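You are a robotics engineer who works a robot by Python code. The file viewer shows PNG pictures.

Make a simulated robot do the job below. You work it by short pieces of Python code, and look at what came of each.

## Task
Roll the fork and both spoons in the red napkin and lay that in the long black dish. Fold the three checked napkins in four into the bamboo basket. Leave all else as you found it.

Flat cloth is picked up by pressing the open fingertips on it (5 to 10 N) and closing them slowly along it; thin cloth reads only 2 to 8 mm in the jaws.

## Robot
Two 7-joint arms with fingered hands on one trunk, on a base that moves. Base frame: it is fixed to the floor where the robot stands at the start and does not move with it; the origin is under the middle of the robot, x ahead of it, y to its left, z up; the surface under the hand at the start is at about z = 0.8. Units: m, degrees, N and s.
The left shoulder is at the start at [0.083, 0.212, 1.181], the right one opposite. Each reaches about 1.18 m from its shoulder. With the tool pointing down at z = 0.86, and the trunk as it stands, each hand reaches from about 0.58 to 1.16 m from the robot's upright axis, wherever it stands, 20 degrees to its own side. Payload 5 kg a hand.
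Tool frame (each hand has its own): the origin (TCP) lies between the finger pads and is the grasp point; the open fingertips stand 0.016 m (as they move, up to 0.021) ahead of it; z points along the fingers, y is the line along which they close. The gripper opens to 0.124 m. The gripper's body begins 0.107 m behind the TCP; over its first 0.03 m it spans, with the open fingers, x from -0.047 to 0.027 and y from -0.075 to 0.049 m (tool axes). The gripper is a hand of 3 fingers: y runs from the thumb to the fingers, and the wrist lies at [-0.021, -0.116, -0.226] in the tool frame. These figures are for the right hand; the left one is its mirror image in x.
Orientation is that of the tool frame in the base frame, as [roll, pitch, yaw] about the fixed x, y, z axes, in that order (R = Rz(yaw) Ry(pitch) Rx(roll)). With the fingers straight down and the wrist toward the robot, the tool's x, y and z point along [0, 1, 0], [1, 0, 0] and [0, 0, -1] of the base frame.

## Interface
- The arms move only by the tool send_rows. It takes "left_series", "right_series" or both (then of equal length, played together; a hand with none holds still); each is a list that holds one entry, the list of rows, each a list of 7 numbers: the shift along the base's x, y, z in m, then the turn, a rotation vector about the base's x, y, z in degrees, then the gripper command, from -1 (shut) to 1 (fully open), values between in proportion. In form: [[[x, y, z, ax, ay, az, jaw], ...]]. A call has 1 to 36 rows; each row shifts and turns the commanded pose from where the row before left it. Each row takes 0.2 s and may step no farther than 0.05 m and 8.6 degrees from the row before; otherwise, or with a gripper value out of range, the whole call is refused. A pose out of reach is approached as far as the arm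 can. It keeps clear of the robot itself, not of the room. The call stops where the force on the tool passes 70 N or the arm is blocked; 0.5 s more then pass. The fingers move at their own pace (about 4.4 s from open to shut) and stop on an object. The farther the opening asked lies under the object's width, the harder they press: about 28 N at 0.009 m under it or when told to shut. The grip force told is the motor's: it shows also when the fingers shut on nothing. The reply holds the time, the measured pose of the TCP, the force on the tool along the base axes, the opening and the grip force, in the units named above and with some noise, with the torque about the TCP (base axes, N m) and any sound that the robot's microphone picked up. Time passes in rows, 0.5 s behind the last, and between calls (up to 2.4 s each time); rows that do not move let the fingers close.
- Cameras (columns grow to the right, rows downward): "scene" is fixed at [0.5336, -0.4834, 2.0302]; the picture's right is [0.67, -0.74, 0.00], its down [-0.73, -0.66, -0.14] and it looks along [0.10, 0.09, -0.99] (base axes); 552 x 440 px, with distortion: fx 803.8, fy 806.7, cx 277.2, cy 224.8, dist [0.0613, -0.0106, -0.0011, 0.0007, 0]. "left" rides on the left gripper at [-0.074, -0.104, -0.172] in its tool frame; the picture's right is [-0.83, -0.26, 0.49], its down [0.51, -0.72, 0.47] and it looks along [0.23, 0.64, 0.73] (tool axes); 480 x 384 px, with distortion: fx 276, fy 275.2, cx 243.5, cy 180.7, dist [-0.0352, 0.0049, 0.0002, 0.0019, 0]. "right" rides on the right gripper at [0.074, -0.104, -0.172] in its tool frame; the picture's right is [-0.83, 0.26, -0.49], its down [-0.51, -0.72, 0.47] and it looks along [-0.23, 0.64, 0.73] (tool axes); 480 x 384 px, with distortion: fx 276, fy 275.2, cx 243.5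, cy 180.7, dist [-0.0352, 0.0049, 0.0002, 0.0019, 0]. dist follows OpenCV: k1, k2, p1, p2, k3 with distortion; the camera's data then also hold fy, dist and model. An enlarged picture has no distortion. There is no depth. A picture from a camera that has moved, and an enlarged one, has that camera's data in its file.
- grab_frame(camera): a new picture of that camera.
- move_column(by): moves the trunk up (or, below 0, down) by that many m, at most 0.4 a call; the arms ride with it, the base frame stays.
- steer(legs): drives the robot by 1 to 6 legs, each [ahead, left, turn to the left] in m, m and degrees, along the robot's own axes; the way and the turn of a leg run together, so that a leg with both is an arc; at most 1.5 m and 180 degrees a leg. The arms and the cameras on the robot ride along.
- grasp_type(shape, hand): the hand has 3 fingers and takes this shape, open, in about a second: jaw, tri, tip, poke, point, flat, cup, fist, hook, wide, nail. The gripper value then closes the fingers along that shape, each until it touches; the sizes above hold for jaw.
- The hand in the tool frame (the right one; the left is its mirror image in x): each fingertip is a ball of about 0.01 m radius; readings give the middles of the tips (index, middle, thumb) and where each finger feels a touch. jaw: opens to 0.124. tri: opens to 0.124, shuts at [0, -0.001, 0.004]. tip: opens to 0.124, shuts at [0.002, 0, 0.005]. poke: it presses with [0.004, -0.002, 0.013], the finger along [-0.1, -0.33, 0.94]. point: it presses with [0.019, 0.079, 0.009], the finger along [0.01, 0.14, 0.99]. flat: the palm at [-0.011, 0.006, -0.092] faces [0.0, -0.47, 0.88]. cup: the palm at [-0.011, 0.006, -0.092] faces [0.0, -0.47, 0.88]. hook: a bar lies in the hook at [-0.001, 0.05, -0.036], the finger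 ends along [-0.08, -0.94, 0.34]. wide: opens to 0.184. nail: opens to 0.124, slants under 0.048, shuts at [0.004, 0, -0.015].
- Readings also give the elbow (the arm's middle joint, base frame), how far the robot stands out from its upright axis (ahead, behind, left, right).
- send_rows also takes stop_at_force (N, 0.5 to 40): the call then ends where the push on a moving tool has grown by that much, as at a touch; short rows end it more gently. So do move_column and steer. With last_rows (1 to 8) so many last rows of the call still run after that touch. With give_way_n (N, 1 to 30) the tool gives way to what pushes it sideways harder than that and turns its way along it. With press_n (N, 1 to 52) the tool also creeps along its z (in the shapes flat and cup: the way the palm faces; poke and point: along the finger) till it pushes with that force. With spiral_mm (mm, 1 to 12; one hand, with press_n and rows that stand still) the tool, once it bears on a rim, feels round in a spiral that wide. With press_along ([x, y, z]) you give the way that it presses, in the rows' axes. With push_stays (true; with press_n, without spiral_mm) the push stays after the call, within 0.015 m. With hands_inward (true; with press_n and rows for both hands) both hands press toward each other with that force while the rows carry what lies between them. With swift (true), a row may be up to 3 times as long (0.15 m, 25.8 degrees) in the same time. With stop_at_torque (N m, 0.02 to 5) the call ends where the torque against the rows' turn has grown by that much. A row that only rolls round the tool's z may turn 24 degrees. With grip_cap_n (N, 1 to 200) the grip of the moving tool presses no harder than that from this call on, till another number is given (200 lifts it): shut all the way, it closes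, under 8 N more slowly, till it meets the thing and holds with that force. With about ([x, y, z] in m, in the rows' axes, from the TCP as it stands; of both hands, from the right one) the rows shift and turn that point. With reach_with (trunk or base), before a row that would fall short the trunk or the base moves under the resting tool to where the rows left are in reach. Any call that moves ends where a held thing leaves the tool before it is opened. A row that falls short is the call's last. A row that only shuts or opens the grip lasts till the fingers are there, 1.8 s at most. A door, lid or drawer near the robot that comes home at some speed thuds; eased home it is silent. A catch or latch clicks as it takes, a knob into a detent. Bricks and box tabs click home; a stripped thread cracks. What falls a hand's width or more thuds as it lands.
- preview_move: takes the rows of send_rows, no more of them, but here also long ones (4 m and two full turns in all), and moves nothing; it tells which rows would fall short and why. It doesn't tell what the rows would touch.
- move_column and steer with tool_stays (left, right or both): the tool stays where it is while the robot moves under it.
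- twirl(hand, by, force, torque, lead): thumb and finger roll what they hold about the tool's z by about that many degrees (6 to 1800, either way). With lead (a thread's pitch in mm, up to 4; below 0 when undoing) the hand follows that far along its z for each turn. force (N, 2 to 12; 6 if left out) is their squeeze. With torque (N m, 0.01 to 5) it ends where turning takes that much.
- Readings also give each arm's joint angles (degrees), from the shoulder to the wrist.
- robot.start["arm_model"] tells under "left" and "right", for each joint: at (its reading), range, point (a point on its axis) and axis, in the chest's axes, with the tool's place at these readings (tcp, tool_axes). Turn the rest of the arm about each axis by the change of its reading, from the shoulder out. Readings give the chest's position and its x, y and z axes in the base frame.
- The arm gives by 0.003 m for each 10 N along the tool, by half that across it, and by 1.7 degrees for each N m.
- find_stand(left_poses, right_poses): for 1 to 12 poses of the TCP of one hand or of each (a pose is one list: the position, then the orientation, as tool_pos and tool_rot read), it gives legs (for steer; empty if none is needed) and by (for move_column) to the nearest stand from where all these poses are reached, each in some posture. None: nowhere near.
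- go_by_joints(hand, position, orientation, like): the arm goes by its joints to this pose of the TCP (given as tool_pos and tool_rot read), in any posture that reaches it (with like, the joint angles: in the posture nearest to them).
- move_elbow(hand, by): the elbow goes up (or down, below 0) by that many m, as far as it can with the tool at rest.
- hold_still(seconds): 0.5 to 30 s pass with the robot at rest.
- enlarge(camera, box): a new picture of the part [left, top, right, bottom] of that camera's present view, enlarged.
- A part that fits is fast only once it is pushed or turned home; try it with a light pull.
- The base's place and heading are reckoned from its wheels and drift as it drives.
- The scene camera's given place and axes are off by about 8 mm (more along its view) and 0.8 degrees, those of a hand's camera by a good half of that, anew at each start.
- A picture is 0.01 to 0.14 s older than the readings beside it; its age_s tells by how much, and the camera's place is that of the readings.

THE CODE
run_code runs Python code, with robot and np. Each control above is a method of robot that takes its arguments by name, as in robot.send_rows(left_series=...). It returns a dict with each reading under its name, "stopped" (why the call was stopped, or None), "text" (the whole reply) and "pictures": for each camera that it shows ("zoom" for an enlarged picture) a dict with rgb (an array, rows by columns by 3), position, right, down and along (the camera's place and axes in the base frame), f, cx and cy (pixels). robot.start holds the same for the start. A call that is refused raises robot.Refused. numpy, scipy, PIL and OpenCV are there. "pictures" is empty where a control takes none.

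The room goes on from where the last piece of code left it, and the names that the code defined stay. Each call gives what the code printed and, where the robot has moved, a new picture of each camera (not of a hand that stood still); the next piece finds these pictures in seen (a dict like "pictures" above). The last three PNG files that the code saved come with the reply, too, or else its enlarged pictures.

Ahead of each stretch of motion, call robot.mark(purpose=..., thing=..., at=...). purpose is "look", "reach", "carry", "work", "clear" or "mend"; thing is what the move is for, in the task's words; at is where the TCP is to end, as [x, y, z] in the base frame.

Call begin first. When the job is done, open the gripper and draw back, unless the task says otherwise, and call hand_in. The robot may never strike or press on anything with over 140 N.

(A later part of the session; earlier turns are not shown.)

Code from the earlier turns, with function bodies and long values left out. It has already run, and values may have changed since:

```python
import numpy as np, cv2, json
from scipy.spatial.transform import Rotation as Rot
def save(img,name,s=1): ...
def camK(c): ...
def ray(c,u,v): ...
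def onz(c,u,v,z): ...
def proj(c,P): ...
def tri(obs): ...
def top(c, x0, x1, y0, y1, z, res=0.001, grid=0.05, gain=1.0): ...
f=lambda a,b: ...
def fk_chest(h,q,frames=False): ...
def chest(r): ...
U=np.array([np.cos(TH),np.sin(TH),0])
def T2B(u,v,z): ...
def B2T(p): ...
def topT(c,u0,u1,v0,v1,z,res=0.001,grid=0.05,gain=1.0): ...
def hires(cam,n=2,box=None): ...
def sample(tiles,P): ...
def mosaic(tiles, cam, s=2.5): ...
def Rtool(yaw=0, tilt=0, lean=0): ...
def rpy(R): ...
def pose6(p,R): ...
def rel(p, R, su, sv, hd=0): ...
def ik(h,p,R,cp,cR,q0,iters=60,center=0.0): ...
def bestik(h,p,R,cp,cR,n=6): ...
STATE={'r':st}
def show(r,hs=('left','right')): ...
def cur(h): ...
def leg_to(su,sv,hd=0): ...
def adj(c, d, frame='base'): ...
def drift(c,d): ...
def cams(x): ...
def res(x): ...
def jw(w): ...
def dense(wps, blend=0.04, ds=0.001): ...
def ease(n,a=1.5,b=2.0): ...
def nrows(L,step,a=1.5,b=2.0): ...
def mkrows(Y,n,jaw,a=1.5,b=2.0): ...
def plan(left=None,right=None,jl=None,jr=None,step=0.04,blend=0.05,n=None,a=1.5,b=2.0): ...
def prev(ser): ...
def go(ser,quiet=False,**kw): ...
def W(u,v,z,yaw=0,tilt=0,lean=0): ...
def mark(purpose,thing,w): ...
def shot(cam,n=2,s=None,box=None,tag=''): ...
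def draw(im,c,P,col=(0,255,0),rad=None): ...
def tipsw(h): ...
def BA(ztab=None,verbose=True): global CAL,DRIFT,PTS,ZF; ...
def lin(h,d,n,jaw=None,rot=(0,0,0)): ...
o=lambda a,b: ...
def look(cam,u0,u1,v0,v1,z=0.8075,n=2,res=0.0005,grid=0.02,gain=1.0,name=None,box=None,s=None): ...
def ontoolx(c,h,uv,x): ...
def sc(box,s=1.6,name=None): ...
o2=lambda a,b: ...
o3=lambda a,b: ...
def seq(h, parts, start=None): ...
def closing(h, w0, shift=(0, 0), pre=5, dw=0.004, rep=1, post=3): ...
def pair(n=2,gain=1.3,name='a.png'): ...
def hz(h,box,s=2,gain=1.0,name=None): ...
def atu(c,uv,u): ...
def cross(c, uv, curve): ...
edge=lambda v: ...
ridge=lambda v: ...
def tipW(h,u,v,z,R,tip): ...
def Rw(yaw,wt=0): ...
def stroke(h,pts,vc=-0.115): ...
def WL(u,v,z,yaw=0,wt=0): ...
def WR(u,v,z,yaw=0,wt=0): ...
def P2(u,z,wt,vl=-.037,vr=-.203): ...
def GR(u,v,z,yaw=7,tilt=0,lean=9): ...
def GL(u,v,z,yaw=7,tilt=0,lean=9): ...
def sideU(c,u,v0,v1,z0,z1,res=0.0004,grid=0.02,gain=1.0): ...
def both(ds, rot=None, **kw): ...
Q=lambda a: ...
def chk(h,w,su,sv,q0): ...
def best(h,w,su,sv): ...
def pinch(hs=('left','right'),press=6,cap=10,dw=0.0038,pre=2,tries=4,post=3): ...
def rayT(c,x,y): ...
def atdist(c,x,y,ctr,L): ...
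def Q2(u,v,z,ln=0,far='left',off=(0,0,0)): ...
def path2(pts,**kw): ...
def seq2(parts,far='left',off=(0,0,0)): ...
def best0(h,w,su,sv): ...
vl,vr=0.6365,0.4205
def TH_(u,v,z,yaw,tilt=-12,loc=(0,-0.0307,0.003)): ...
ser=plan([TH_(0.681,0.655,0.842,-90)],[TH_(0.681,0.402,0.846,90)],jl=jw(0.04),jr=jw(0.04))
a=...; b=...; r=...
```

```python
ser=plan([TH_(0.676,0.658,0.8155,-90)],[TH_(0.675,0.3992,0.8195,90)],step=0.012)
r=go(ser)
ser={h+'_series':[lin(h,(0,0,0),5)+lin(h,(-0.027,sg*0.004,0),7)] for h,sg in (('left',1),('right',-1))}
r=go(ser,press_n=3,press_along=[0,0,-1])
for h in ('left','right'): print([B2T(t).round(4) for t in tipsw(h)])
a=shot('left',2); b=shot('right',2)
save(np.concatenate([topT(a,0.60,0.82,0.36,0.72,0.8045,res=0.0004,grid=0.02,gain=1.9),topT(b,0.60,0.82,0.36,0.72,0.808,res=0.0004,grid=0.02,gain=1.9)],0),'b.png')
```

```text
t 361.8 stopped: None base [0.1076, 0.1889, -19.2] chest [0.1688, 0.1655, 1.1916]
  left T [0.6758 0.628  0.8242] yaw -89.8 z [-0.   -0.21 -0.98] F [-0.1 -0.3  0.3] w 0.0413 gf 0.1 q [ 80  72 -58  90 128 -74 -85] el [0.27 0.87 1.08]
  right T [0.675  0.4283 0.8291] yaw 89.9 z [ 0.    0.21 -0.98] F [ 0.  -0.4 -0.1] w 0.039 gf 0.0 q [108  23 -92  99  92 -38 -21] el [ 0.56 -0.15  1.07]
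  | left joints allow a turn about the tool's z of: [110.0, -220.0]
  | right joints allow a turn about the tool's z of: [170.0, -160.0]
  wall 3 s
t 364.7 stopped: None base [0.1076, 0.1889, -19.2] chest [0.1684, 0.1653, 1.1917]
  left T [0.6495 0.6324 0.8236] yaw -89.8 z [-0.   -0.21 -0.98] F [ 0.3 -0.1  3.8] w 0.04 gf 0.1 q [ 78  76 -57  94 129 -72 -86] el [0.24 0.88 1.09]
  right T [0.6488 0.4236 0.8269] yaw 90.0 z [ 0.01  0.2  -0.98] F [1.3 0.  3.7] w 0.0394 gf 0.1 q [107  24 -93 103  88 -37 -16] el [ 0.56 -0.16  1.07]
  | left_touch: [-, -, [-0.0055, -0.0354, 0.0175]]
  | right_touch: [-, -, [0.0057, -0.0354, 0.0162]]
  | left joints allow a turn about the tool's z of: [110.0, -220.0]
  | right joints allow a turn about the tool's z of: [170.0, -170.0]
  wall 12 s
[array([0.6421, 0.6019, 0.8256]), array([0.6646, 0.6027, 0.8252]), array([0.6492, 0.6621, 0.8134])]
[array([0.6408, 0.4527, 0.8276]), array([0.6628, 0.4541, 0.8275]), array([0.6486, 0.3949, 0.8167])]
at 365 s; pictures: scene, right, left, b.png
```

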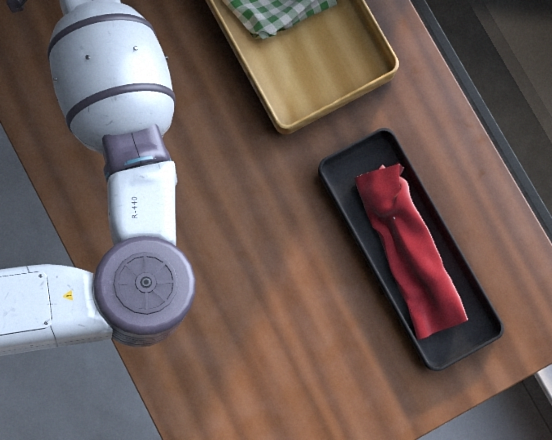

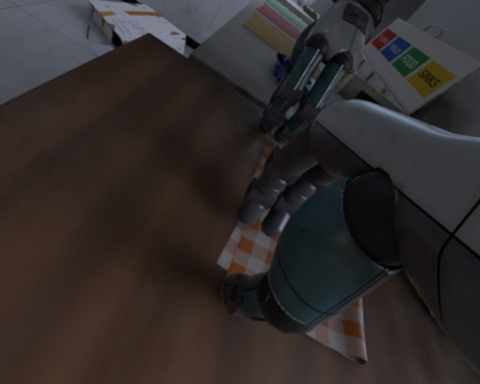

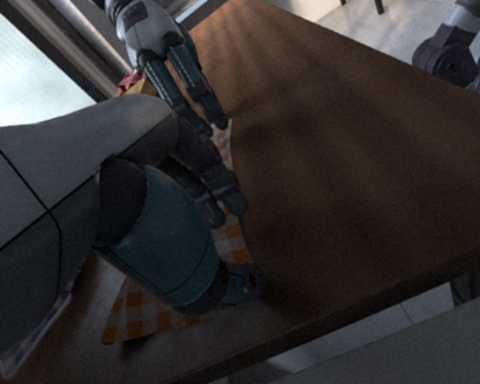

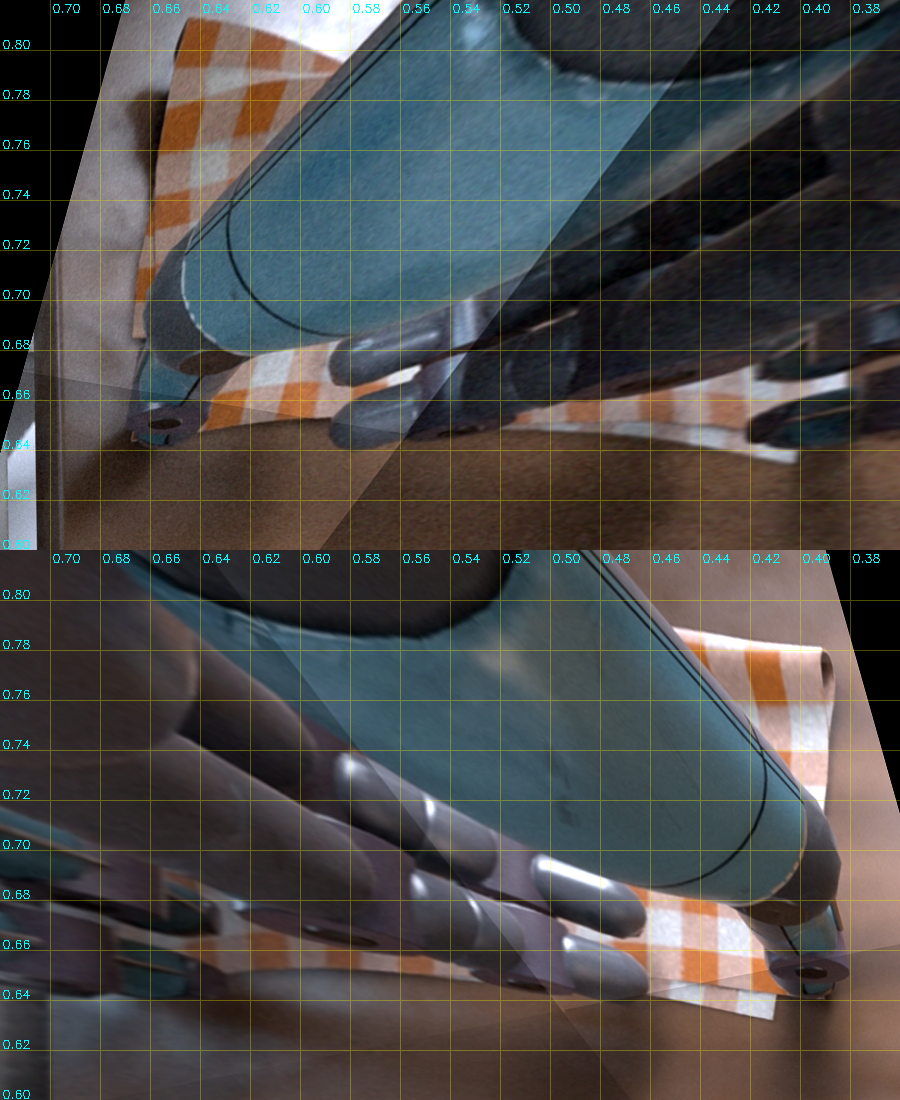

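```python
ser={'left_series':[lin('left',(-0.003,0.0005,0),2)],'right_series':[lin('right',(-0.006,-0.0005,0),2)]}
r=go(ser,press_n=3,press_along=[0,0,-1])
mark('reach','orange checked napkin',W(0.75,0.53,0.821))
ser=plan([W(0.647,0.635,0.86,-90,-10),W(0.675,0.63,0.915,-90,0)],[W(0.643,0.422,0.863,90,-10),W(0.73,0.42,0.915,90,0)],jl=jw(0.075),jr=jw(0.075),step=0.025)
r=go(ser)
a=shot('left',2); b=shot('right',2)
save(np.clip(np.concatenate([a['rgb'],b['rgb']],1)*1.9,0,255),'a.png')
save(np.concatenate([topT(a,0.60,0.84,0.36,0.72,0.8055,res=0.0004,grid=0.02,gain=1.9),topT(b,0.60,0.84,0.36,0.72,0.809,res=0.0004,grid=0.02,gain=1.9)],0),'b.png')
```

```text
t 365.7 stopped: None base [0.1076, 0.1889, -19.2] chest [0.1685, 0.1653, 1.1917]
  left T [0.6467 0.6325 0.8234] yaw -89.8 z [-0.   -0.21 -0.98] F [ 0.3 -0.2  2.6] w 0.04 gf 0.1 q [ 78  76 -57  94 129 -72 -86] el [0.24 0.88 1.1 ]
  right T [0.6424 0.4235 0.8272] yaw 90.0 z [ 0.    0.2  -0.98] F [ 1.6 -0.3  4.9] w 0.0394 gf 0.0 q [107  24 -93 104  87 -37 -15] el [ 0.56 -0.16  1.07]
  | left_touch: [-, -, [-0.0053, -0.0363, 0.0169]]
  | right_touch: [-, -, [0.0052, -0.0355, 0.017]]
  | left joints allow a turn about the tool's z of: [110.0, -220.0]
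  | right joints allow a turn about the tool's z of: [170.0, -170.0]
  wall 5 s
t 367.7 stopped: None base [0.1076, 0.1889, -19.2] chest [0.1691, 0.1653, 1.192]
  left T [0.6753 0.6304 0.9136] yaw -90.3 z [ 0. -0. -1.] F [-0.2 -0.1  0.2] w 0.073 gf 0.1 q [ 88  73 -54  98 116 -81 -70] el [0.27 0.87 1.11]
  right T [0.7301 0.4199 0.9127] yaw 90.2 z [-0.    0.01 -1.  ] F [-0.1  0.1 -0.1] w 0.0752 gf 0.0 q [117  18 -90  90  99 -54 -22] el [ 0.59 -0.11  1.15]
  | left joints allow a turn about the tool's z of: [120.0, -210.0]
  | right joints allow a turn about the tool's z of: [180.0, -150.0]
  wall 4 s
at 368 s; pictures: scene, right, left, a.png, b.png
```

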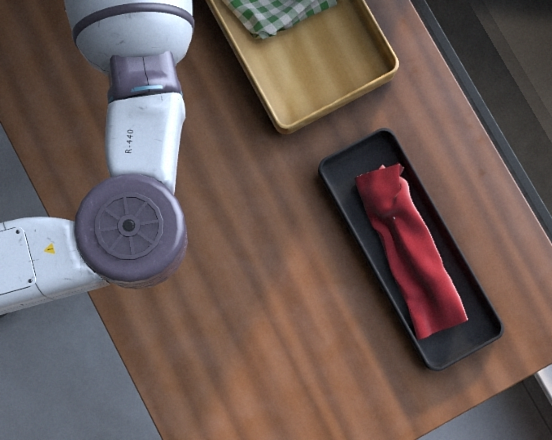

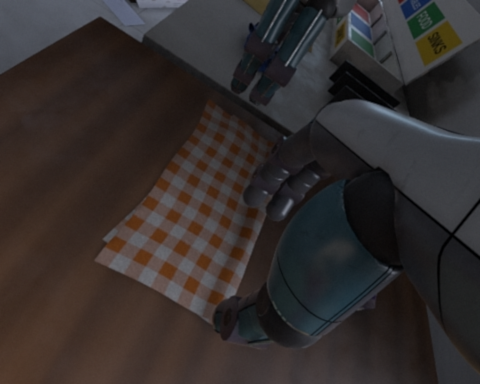

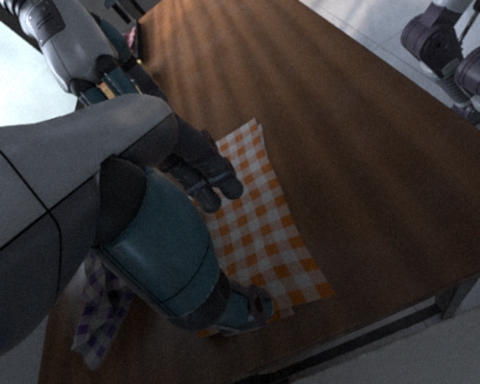

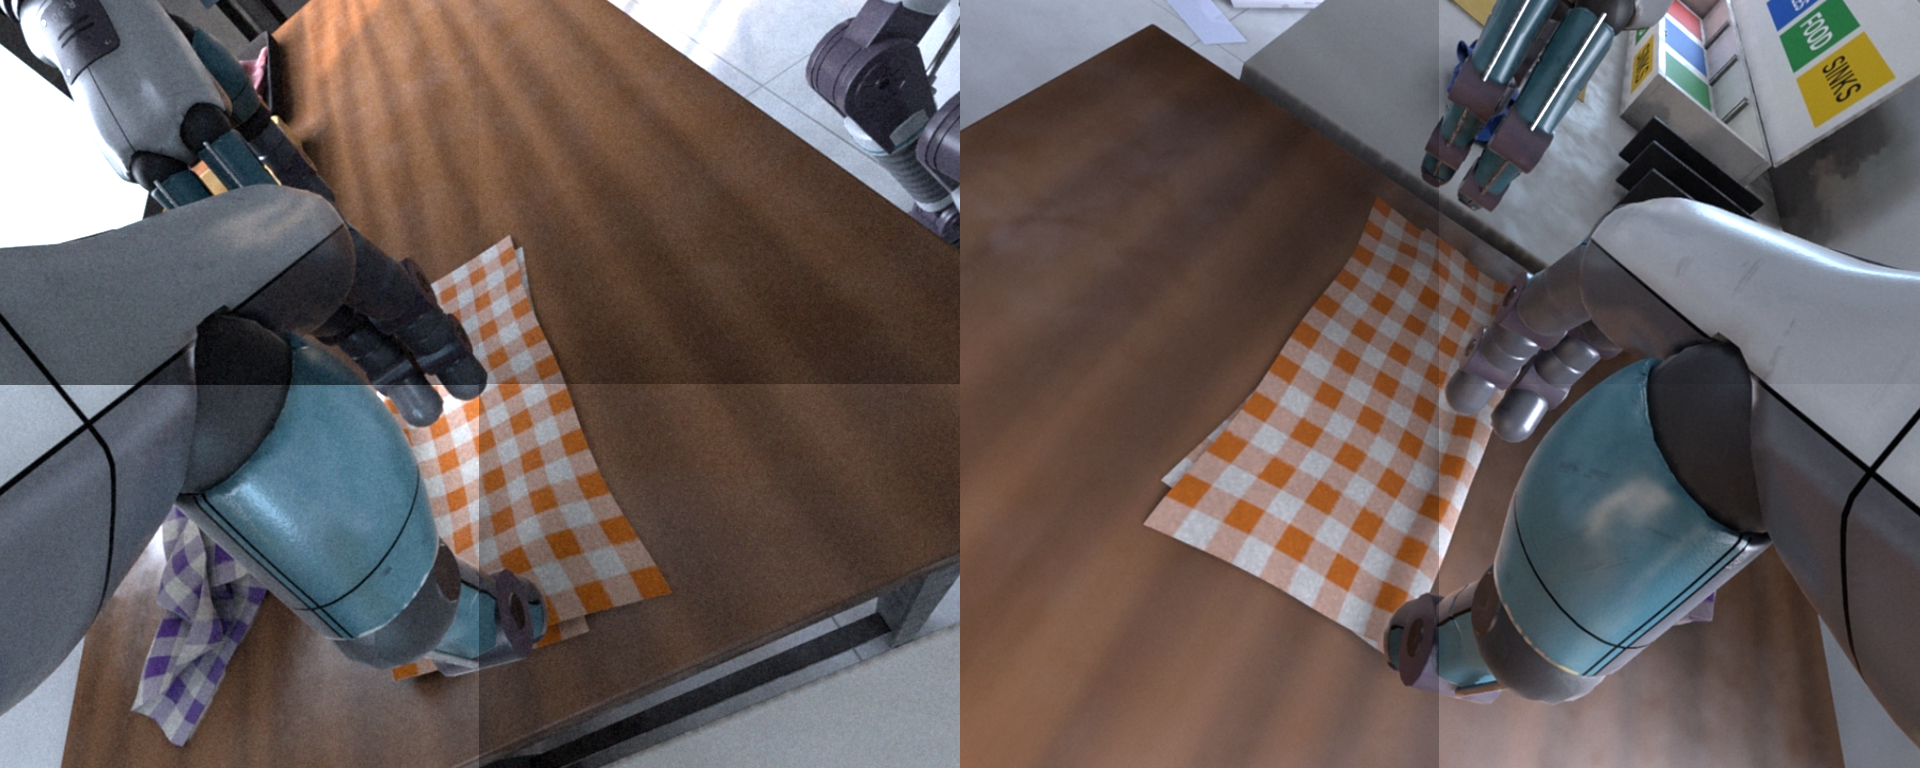

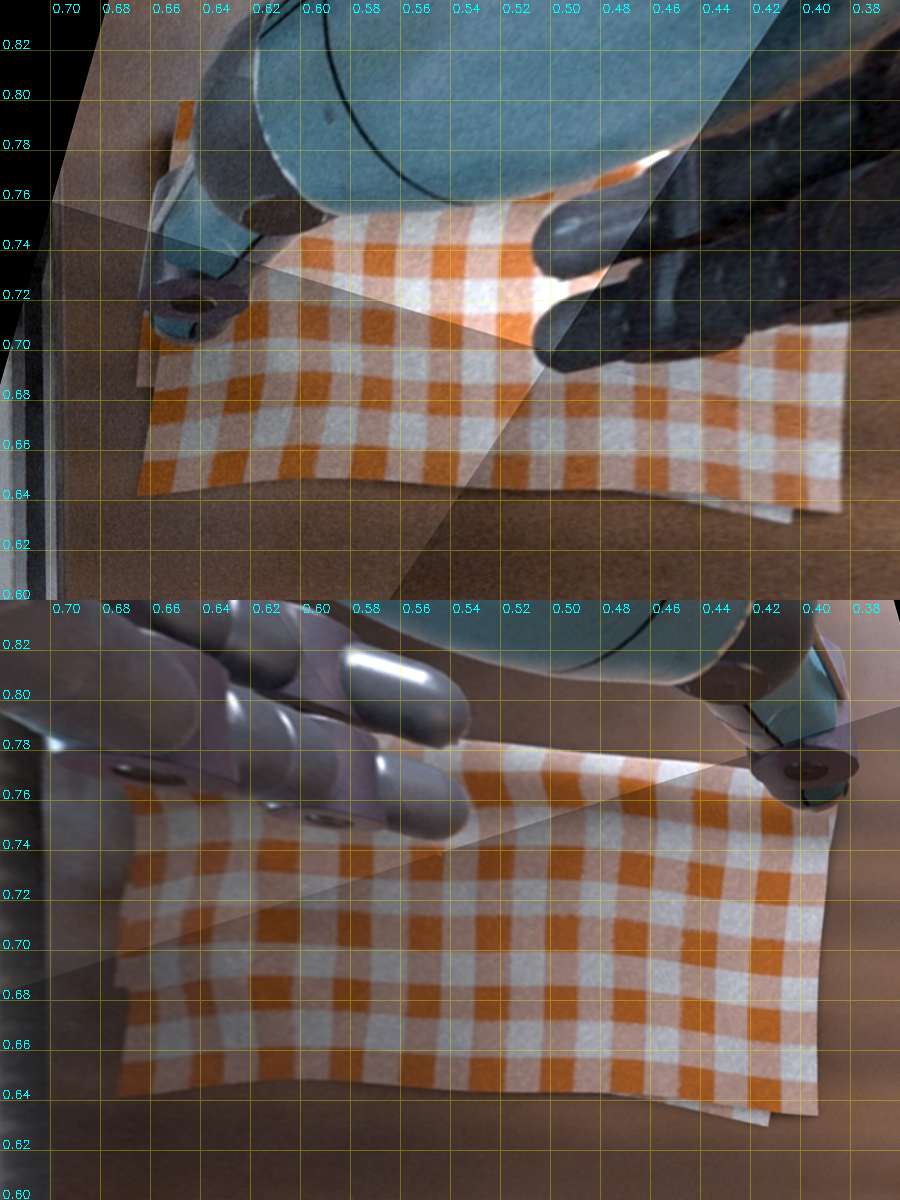

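```python
def closing2(h,w0,pre=6,dw=0.0046,post=4,wend=0.010):
    rows=lin(h,(0,0,0),pre,jw(w0)); n=max(1,int(np.ceil((w0-wend)/dw)))
    for w in np.linspace(w0,wend,n+1)[1:]: rows+=lin(h,(0,0,0),2,jw(w))
    return rows+lin(h,(0,0,0),post,-1.0)
def pinch(hs=('left','right'),press=7,cap=10,dw=0.0046,pre=6,tries=4,post=3):
    for k in range(tries):
        r=STATE['r']; ser={}
        for h in hs:
            w=r[h+'_grip_width']
            ser[h+'_series']=[closing2(h,w,pre=pre,dw=dw,post=post) if w>0.014 else lin(h,(0,0,0),post,-1.0)]
        n=max(len(v[0]) for v in ser.values())
        for h in hs:
            rows=ser[h+'_series'][0]; rows+=[[0.]*6+[-1.0] for _ in range(n-len(rows))]; ser[h+'_series']=[rows[:36]]
        r=go(ser,press_n=press,grip_cap_n=cap)
        if not r['stopped'] and n<=37: break
        pre=1
    return r
ser=plan([W(0.672,0.55,0.885,-90),W(0.675,0.528,0.85,-90),W(0.675,0.528,0.8195,-90)],[W(0.757,0.51,0.885,90),W(0.757,0.532,0.853,90),W(0.757,0.532,0.8235,90)],jl=jw(0.072),jr=jw(0.072),step=0.025,blend=0.03)
r=prev(ser)
if 'every row is in reach' in r['text']:
    r=go(ser)
    r=pinch()
    a=shot('left',2); b=shot('right',2)
    save(np.clip(np.concatenate([a['rgb'],b['rgb']],1)*1.9,0,255),'a.png')
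```

```text
preview [9, 9] every row is in reach
left fingertips at the last pose, as now bent (base frame): [[0.789, 0.232, 0.815], [0.81, 0.225, 0.815], [0.828, 0.319, 0.817]]
right fingertips at the last pose, as now bent (base frame): [[0.899, 0.297, 0.819], [0.921, 0.289, 0.819], [0.874, 0.205, 0.82]]
t 370.0 stopped: None base [0.1076, 0.1889, -19.2] chest [0.1688, 0.1656, 1.1927]
  left T [0.675  0.5279 0.8195] yaw -89.8 z [ 0. -0. -1.] F [-0.2 -0.1  0.3] w 0.0723 gf 0.0 q [ 84  67 -59 103 108 -70 -64] el [0.3  0.85 1.06]
  right T [0.7566 0.5323 0.8239] yaw 89.7 z [ 0.  0. -1.] F [-0.2  0.   0. ] w 0.0733 gf 0.0 q [111   3 -92  72  96 -50 -26] el [0.59 0.02 1.1 ]
  | left joints allow a turn about the tool's z of: [80.0, -160.0]
  | right joints allow a turn about the tool's z of: [90.0, -70.0]
  wall 4 s
t 380.2 stopped: None base [0.1076, 0.1889, -19.2] chest [0.1674, 0.1655, 1.1927]
  left T [0.6744 0.5264 0.8151] yaw -89.7 z [ 0. -0. -1.] F [ 0.  -1.   6.9] w 0.015 gf 9.2 q [ 83  66 -59 103 108 -70 -64] el [0.3  0.85 1.06]
  right T [0.7563 0.5319 0.819 ] yaw 89.7 z [ 0. -0. -1.] F [-1.   0.3  8.5] w 0.0109 gf 10.1 q [110   2 -92  71  96 -50 -26] el [0.59 0.02 1.09]
  | left joints allow a turn about the tool's z of: [80.0, -160.0]
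  | right joints allow a turn about the tool's z of: [90.0, -70.0]
  wall 66 s
at 380 s; pictures: scene, right, left, a.png
```

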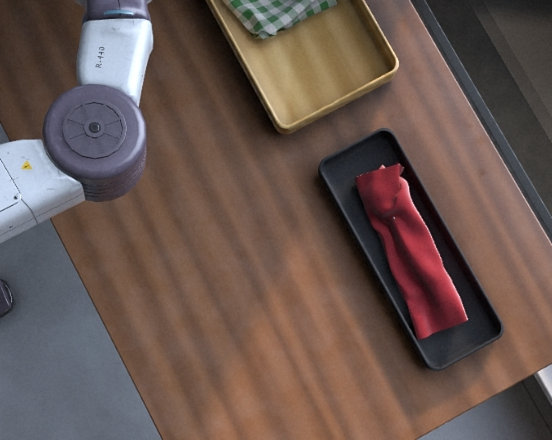

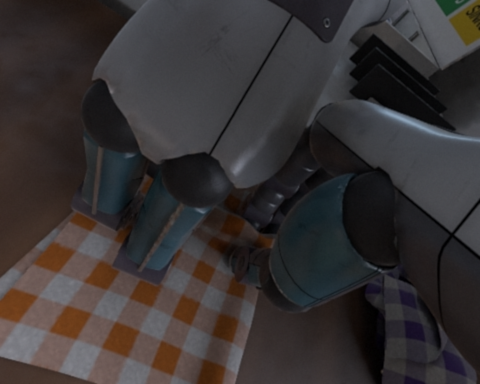

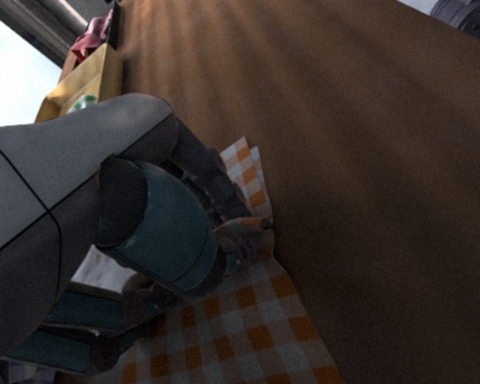

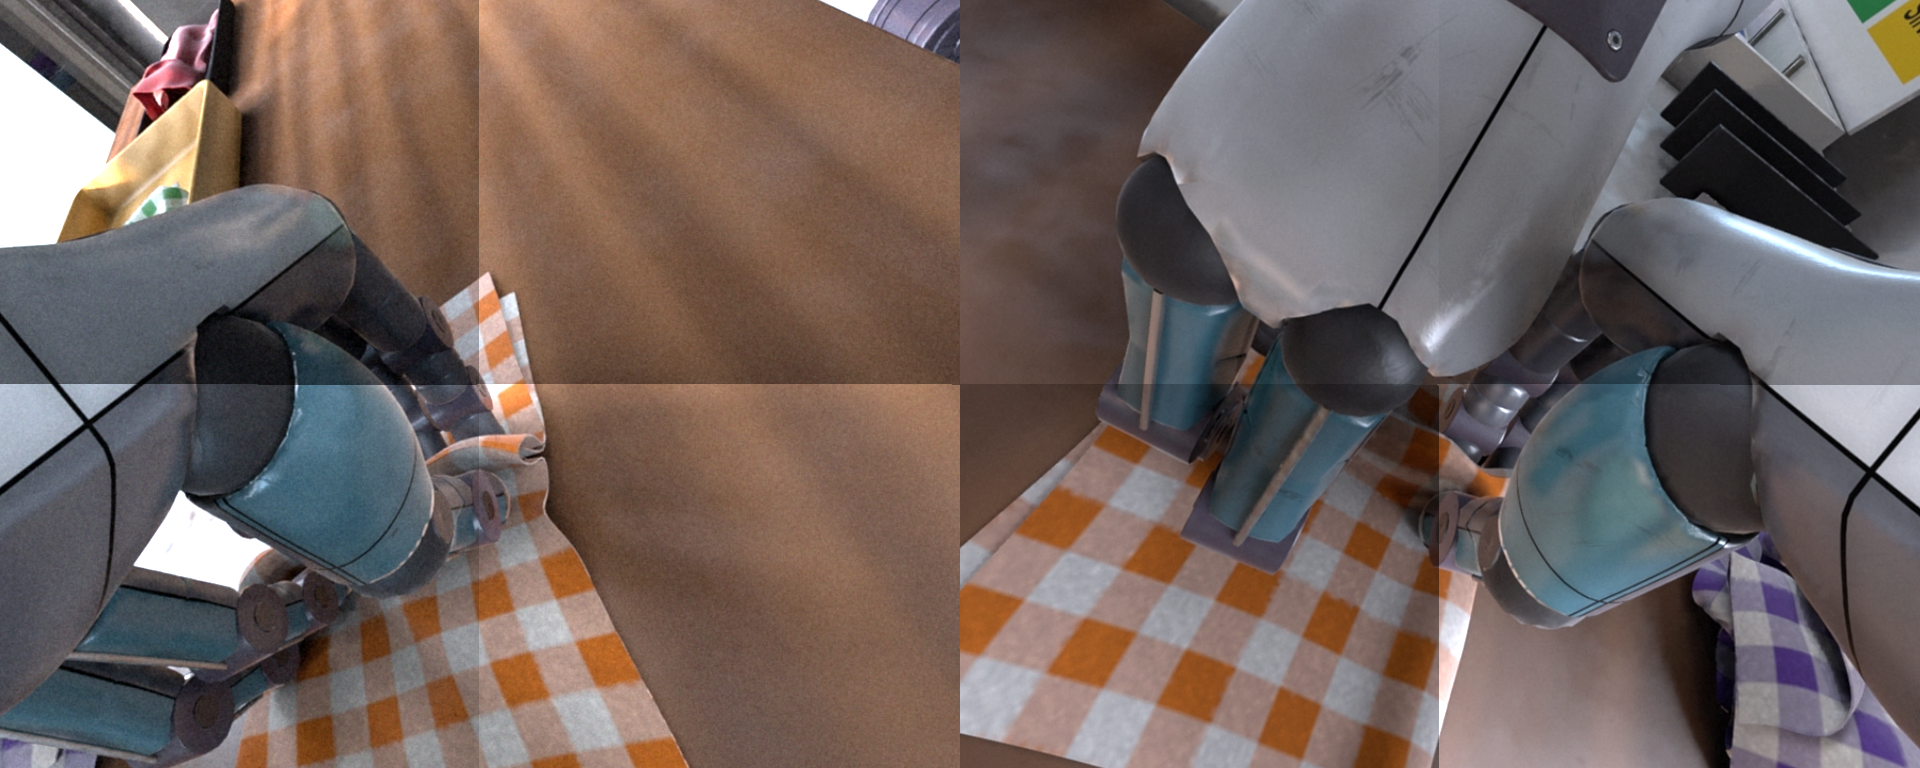

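```python
mark('work','orange checked napkin',W(0.757,0.532,0.99))
ser={h+'_series':[lin(h,(0,0,0.002),2)+lin(h,(0,0,0.012),3)+lin(h,(0,0,0.018),2)+lin(h,(0,0,0.126),8)+lin(h,(0,0,0.014),2)] for h in ('left','right')}
r=go(ser)
a=shot('left',2); b=shot('right',2)
save(np.clip(np.concatenate([a['rgb'],b['rgb']],1)*1.9,0,255),'a.png')
```

```text
t 384.1 stopped: None base [0.1076, 0.1889, -19.2] chest [0.169, 0.1655, 1.1906]
  left T [0.6743 0.5278 0.9833] yaw -89.9 z [-0.  0. -1.] F [ 0.8 -0.2  0. ] w 0.009 gf 10.2 q [ 95  67 -53 105 113 -82 -54] el [0.32 0.85 1.1 ]
  right T [0.7565 0.5318 0.9864] yaw 89.7 z [-0. -0. -1.] F [-0.9  0.4 -0.2] w 0.009 gf 10.5 q [121   3 -86  74 102 -59 -22] el [0.6  0.01 1.18]
  | left joints allow a turn about the tool's z of: [80.0, -160.0]
  | right joints allow a turn about the tool's z of: [90.0, -70.0]
  wall 21 s
at 385 s; pictures: scene, right, left, a.png
```

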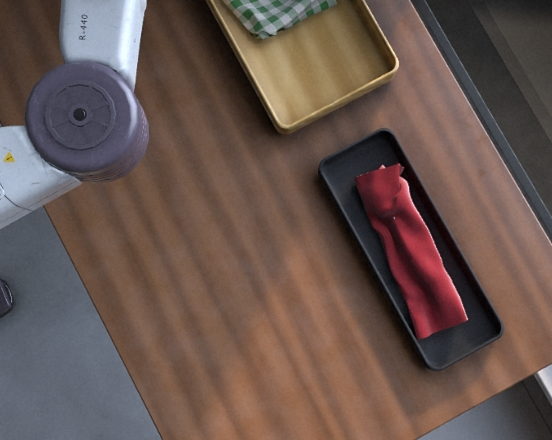

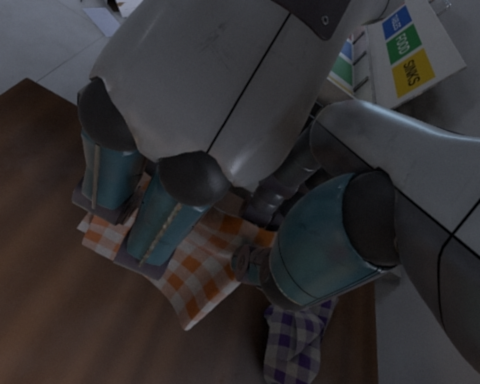

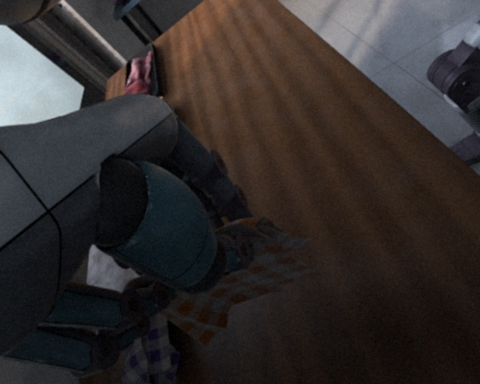

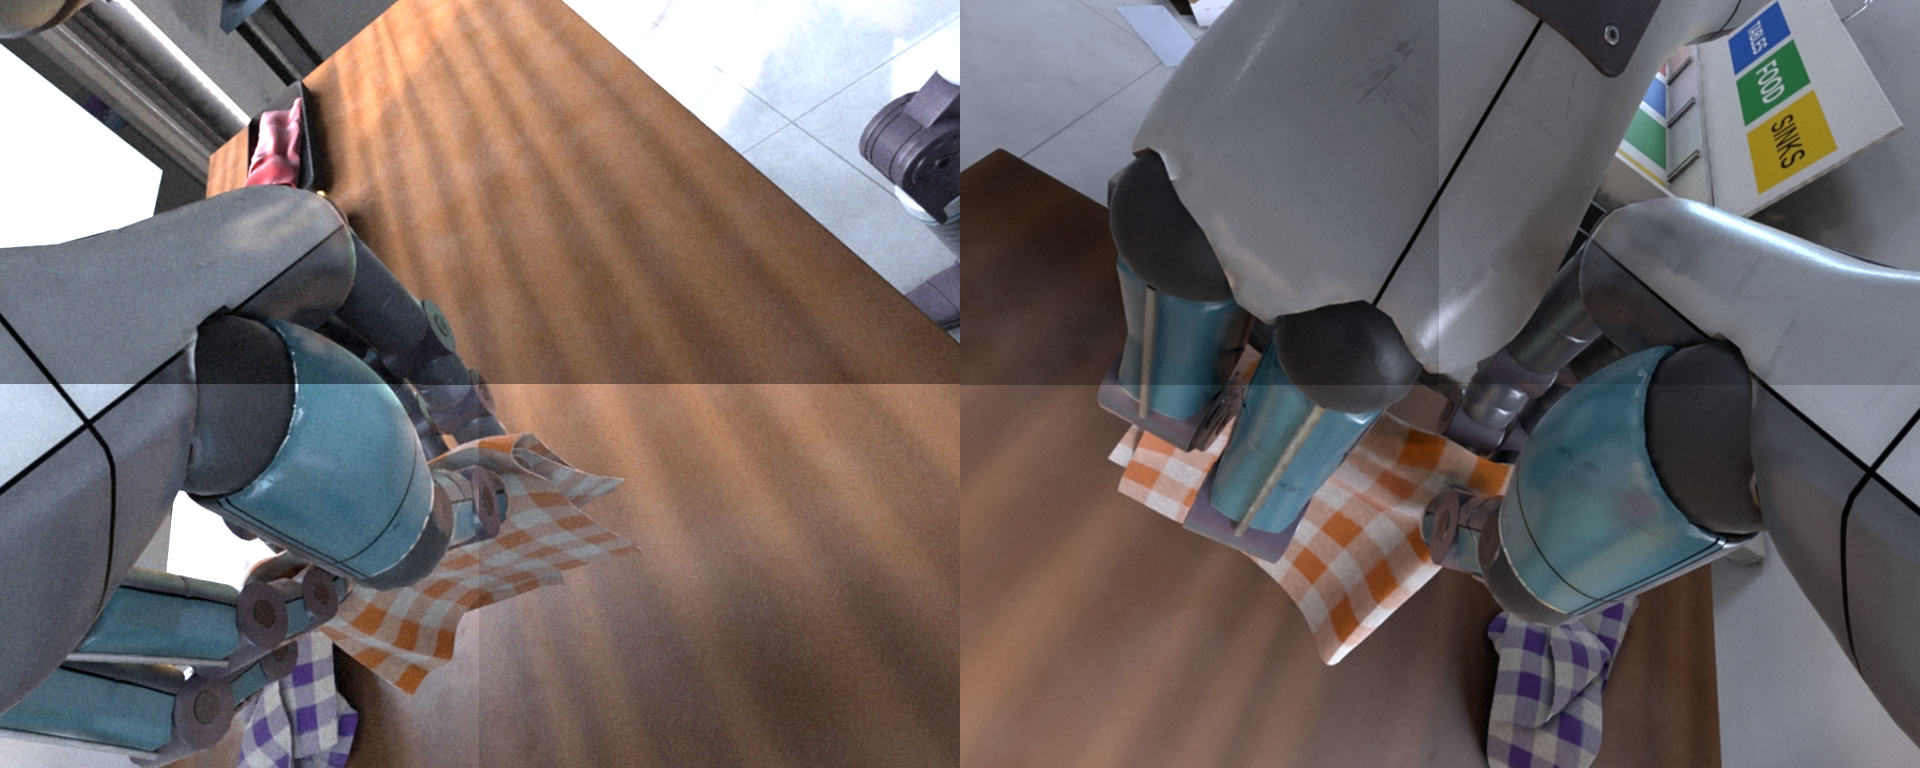

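```python
z=hz('left',[140,200,340,360],2.4,2.3,'a.png')
z2=hz('right',[60,190,280,366],2.4,1.8,'b.png')
for nm,(x,y) in dict(TL=(637,549),BL=(563,583),f1=(450,660),f2=(412,694),R1=(624,480),R2=(608,490)).items():
    print(nm,atdist(a,x,y,(0.68,0.528,1.0),0.14)[1], 'u,v at z=.862',B2T(onz(a,x,y,0.862)).round(3))
for nm,(x,y) in dict(TR=(1118,492),BR=(1108,460),fold=(1332,664)).items():
    print(nm,'u,v at z=.865',B2T(onz(b,x-960,y,0.865)).round(3))
```

```text
TL [0.649 0.535 0.864] u,v at z=.862 [0.649 0.535 0.862]
BL [0.693 0.534 0.861] u,v at z=.862 [0.693 0.535 0.862]
f1 [0.756 0.553 0.885] u,v at z=.862 [0.769 0.546 0.862]
f2 [0.771 0.564 0.9  ] u,v at z=.862 [0.797 0.554 0.862]
R1 [0.639 0.502 0.869] u,v at z=.862 [0.64  0.499 0.862]
R2 [0.65  0.501 0.866] u,v at z=.862 [0.65  0.5   0.862]
TR u,v at z=.865 [0.643 0.517 0.865]
BR u,v at z=.865 [0.631 0.528 0.865]
fold u,v at z=.865 [0.769 0.487 0.865]
at 385 s; pictures: a.png, b.png
```

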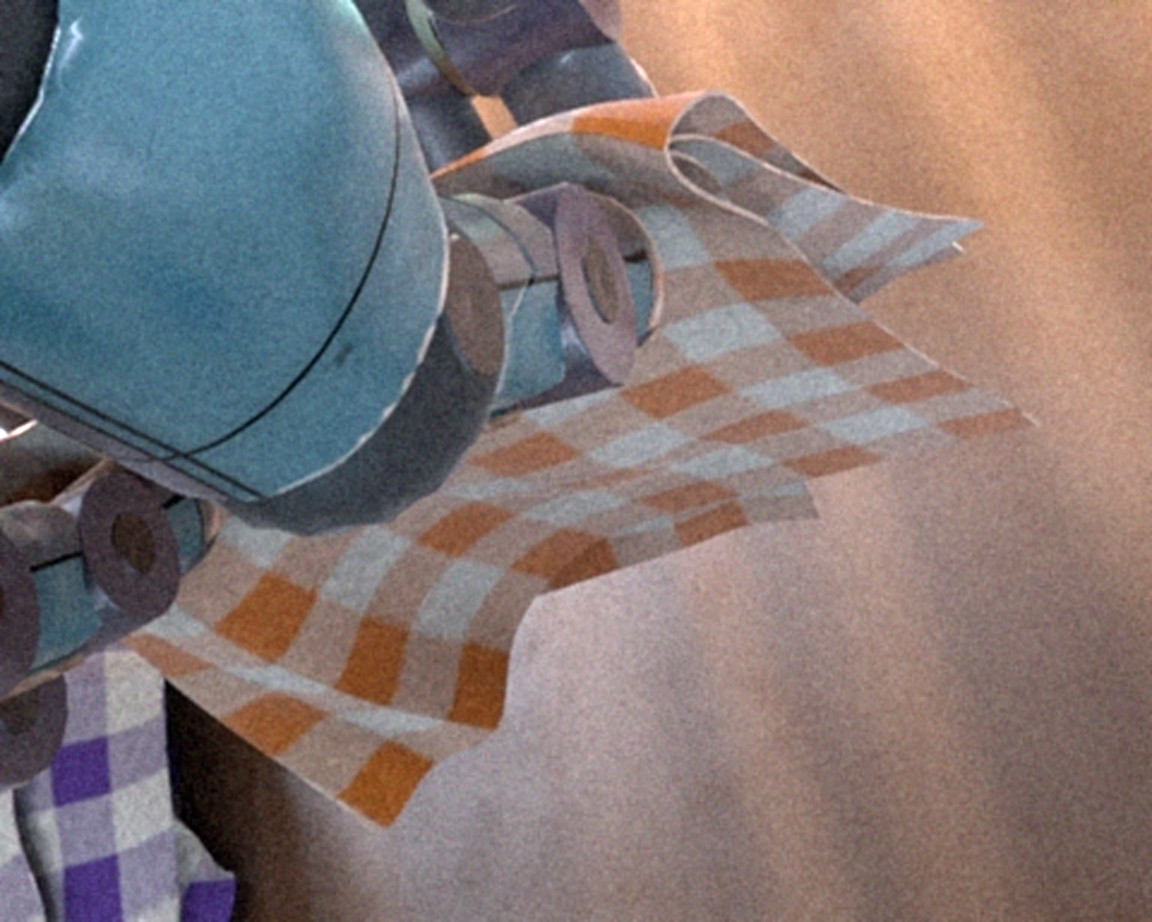

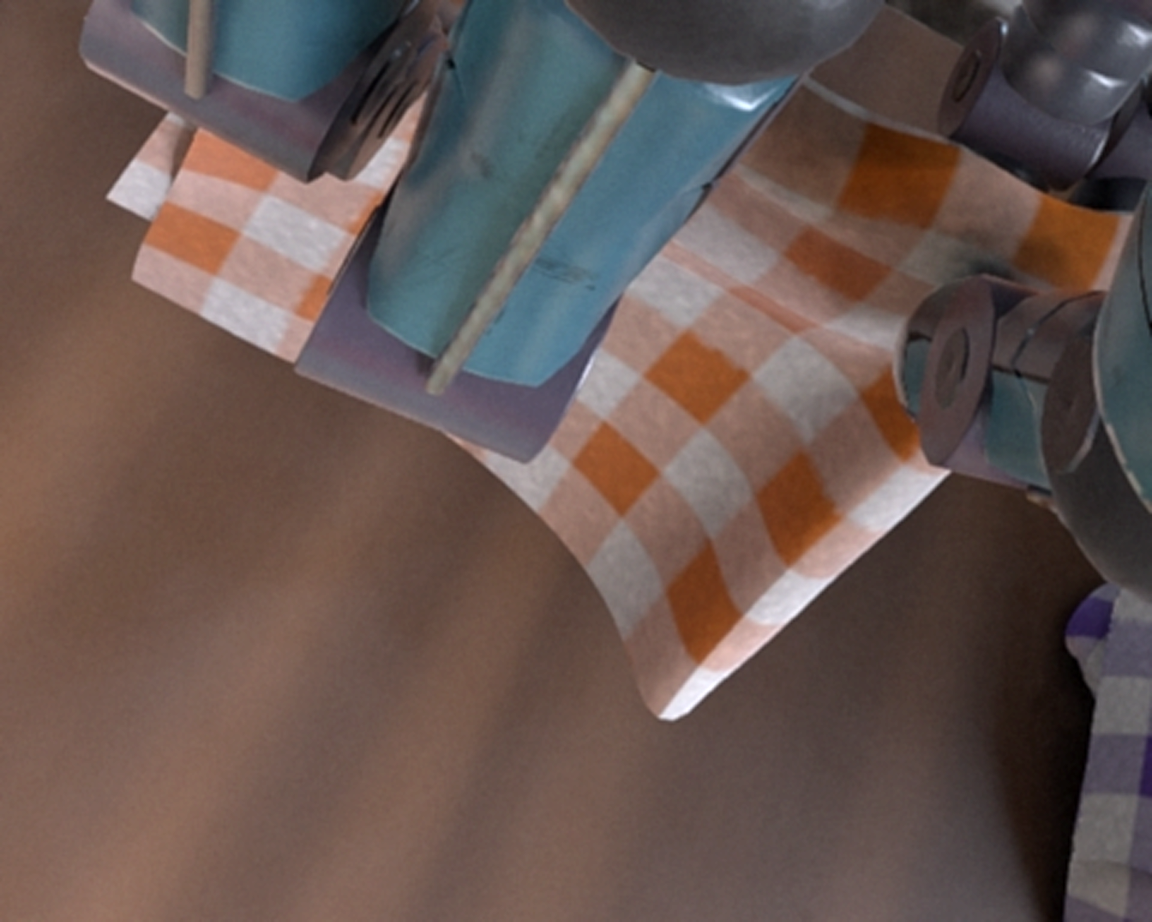

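```python
mark('mend','orange checked napkin',W(0.737,0.125,0.83))
pl,Rl=cur('left'); pr,Rr=cur('right')
QU=lambda a: Rot.from_rotvec(U*np.radians(a)).as_matrix()
def rel2(ds,**kw):
    return plan([(pl+T2B(*d[:3]),QU(d[3])@Rl) for d in ds],[(pr+T2B(*d[:3]),QU(d[3])@Rr) for d in ds],**kw)
ser=rel2([(-0.015,-0.30,0.0,3),(-0.02,-0.40,-0.02,6),(-0.02,-0.403,-0.048,6)],step=0.035,blend=0.05,b=4)
r=prev(ser)
if 'every row is in reach' in r['text']:
    r=go(ser)
    a=shot('left',2); b=shot('right',2)
    save(np.clip(np.concatenate([a['rgb'],b['rgb']],1)*1.4,0,255),'a.png')
```

```text
preview [16, 16] every row is in reach
left fingertips at the last pose, as now bent (base frame): [[0.646, -0.108, 0.93], [0.669, -0.116, 0.93], [0.66, -0.092, 0.934]]
right fingertips at the last pose, as now bent (base frame): [[0.734, -0.11, 0.935], [0.757, -0.116, 0.937], [0.733, -0.132, 0.935]]
t 388.6 stopped: None base [0.1076, 0.1889, -19.2] chest [0.1689, 0.1656, 1.1927]
  left T [0.6546 0.1244 0.9349] yaw -89.8 z [-0.    0.1  -0.99] F [-0.2 -0.1  0.2] w 0.009 gf 10.1 q [103  28 -70 109  86 -76 -14] el [0.54 0.62 1.06]
  right T [0.7368 0.1289 0.9384] yaw 89.5 z [ 0.   0.1 -1. ] F [-0.1 -0.1 -0.1] w 0.009 gf 9.7 q [110  49 -79 102 112 -61 -44] el [ 0.46 -0.34  1.13]
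  | left joints allow a turn about the tool's z of: [80.0, -150.0]
  | right joints allow a turn about the tool's z of: [90.0, -140.0]
  wall 15 s
at 390 s; pictures: scene, right, left, a.png
```

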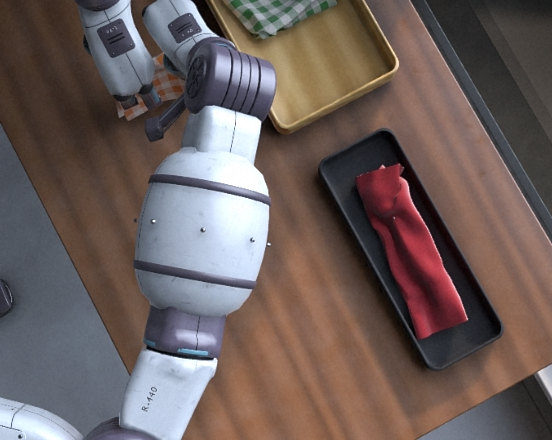

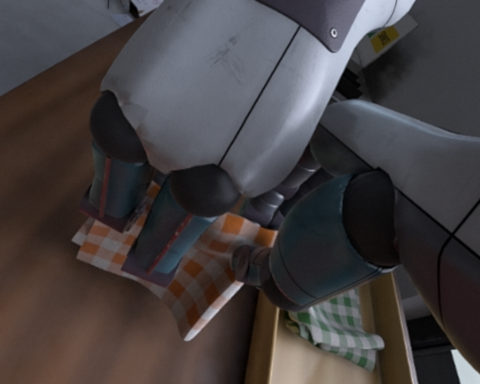

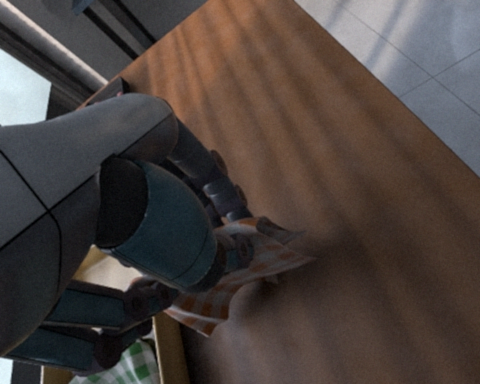

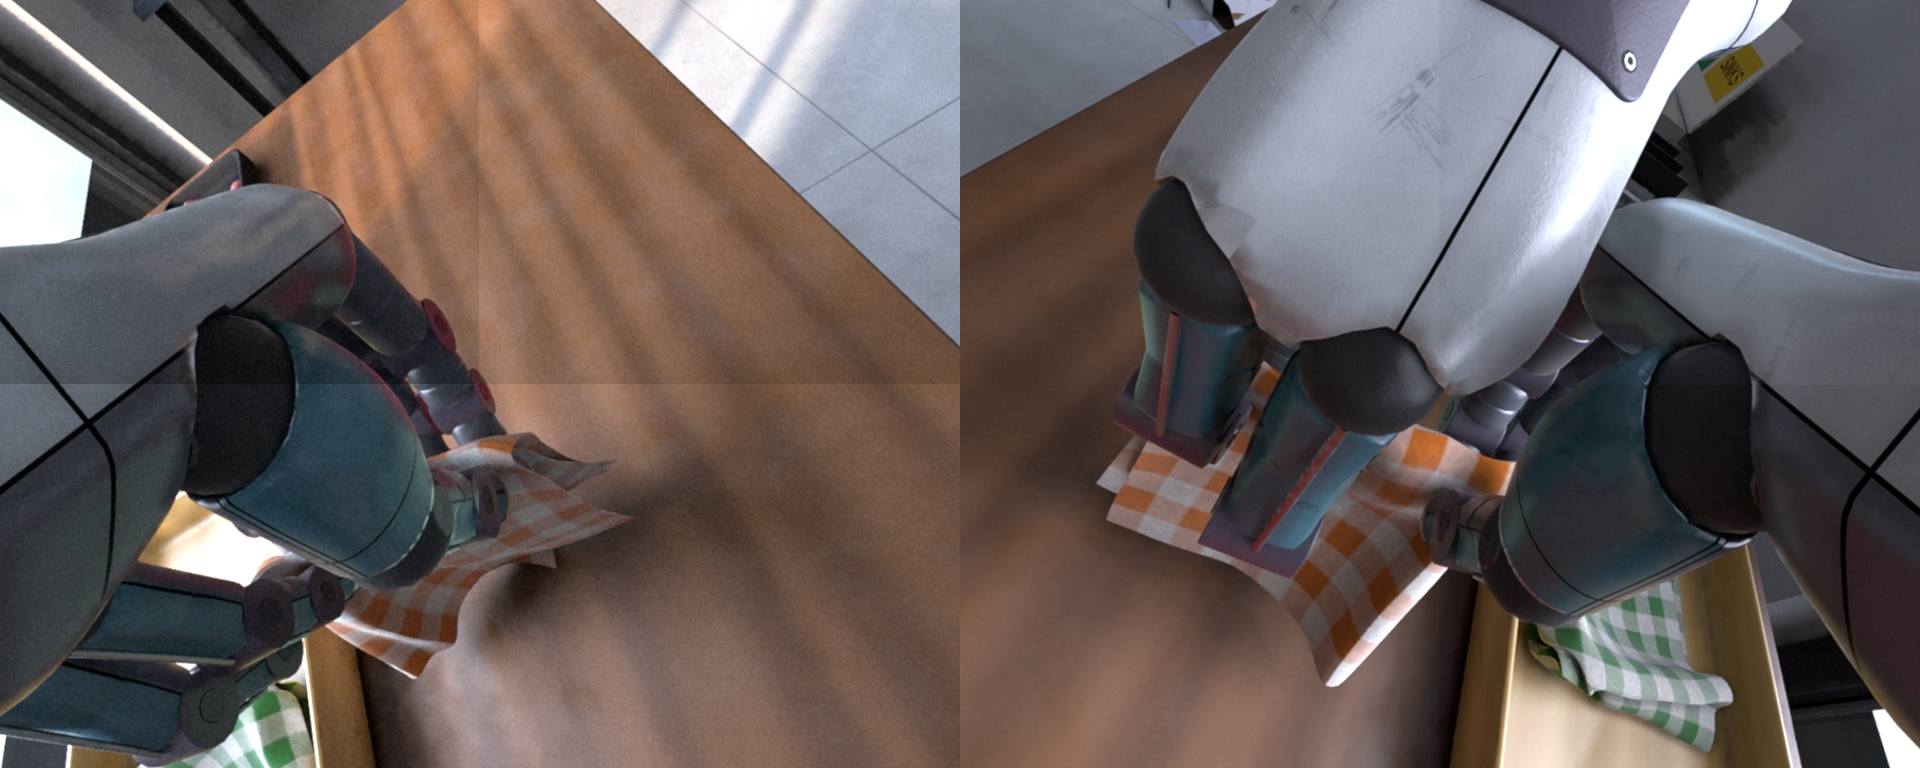

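```python
pl,Rl=cur('left'); pr,Rr=cur('right')
ser=rel2([(0,-0.012,-0.011,0),(0,-0.008,-0.04,-3)],step=0.007,blend=0.005)
r=go(ser)
a=shot('left',2); b=shot('right',2)
save(np.clip(np.concatenate([a['rgb'],b['rgb']],1)*1.4,0,255),'a.png')
z=hz('right',[265,280,405,384],2.2,1.5,'b.png')
```

```text
t 391.8 stopped: None base [0.1076, 0.1889, -19.2] chest [0.1691, 0.1657, 1.1926]
  left T [0.6543 0.1164 0.8955] yaw -89.7 z [ 0.    0.06 -1.  ] F [-0.2 -0.2  0.1] w 0.009 gf 9.7 q [ 99  29 -70 109  83 -71 -15] el [0.53 0.63 1.03]
  right T [0.7371 0.1205 0.8983] yaw 89.6 z [-0.    0.05 -1.  ] F [-0.   0.1  0. ] w 0.009 gf 10.1 q [108  48 -80 101 108 -61 -44] el [ 0.46 -0.33  1.11]
  | left joints allow a turn about the tool's z of: [80.0, -150.0]
  | right joints allow a turn about the tool's z of: [90.0, -150.0]
  wall 10 s
at 392 s; pictures: scene, right, left, a.png, b.png
```

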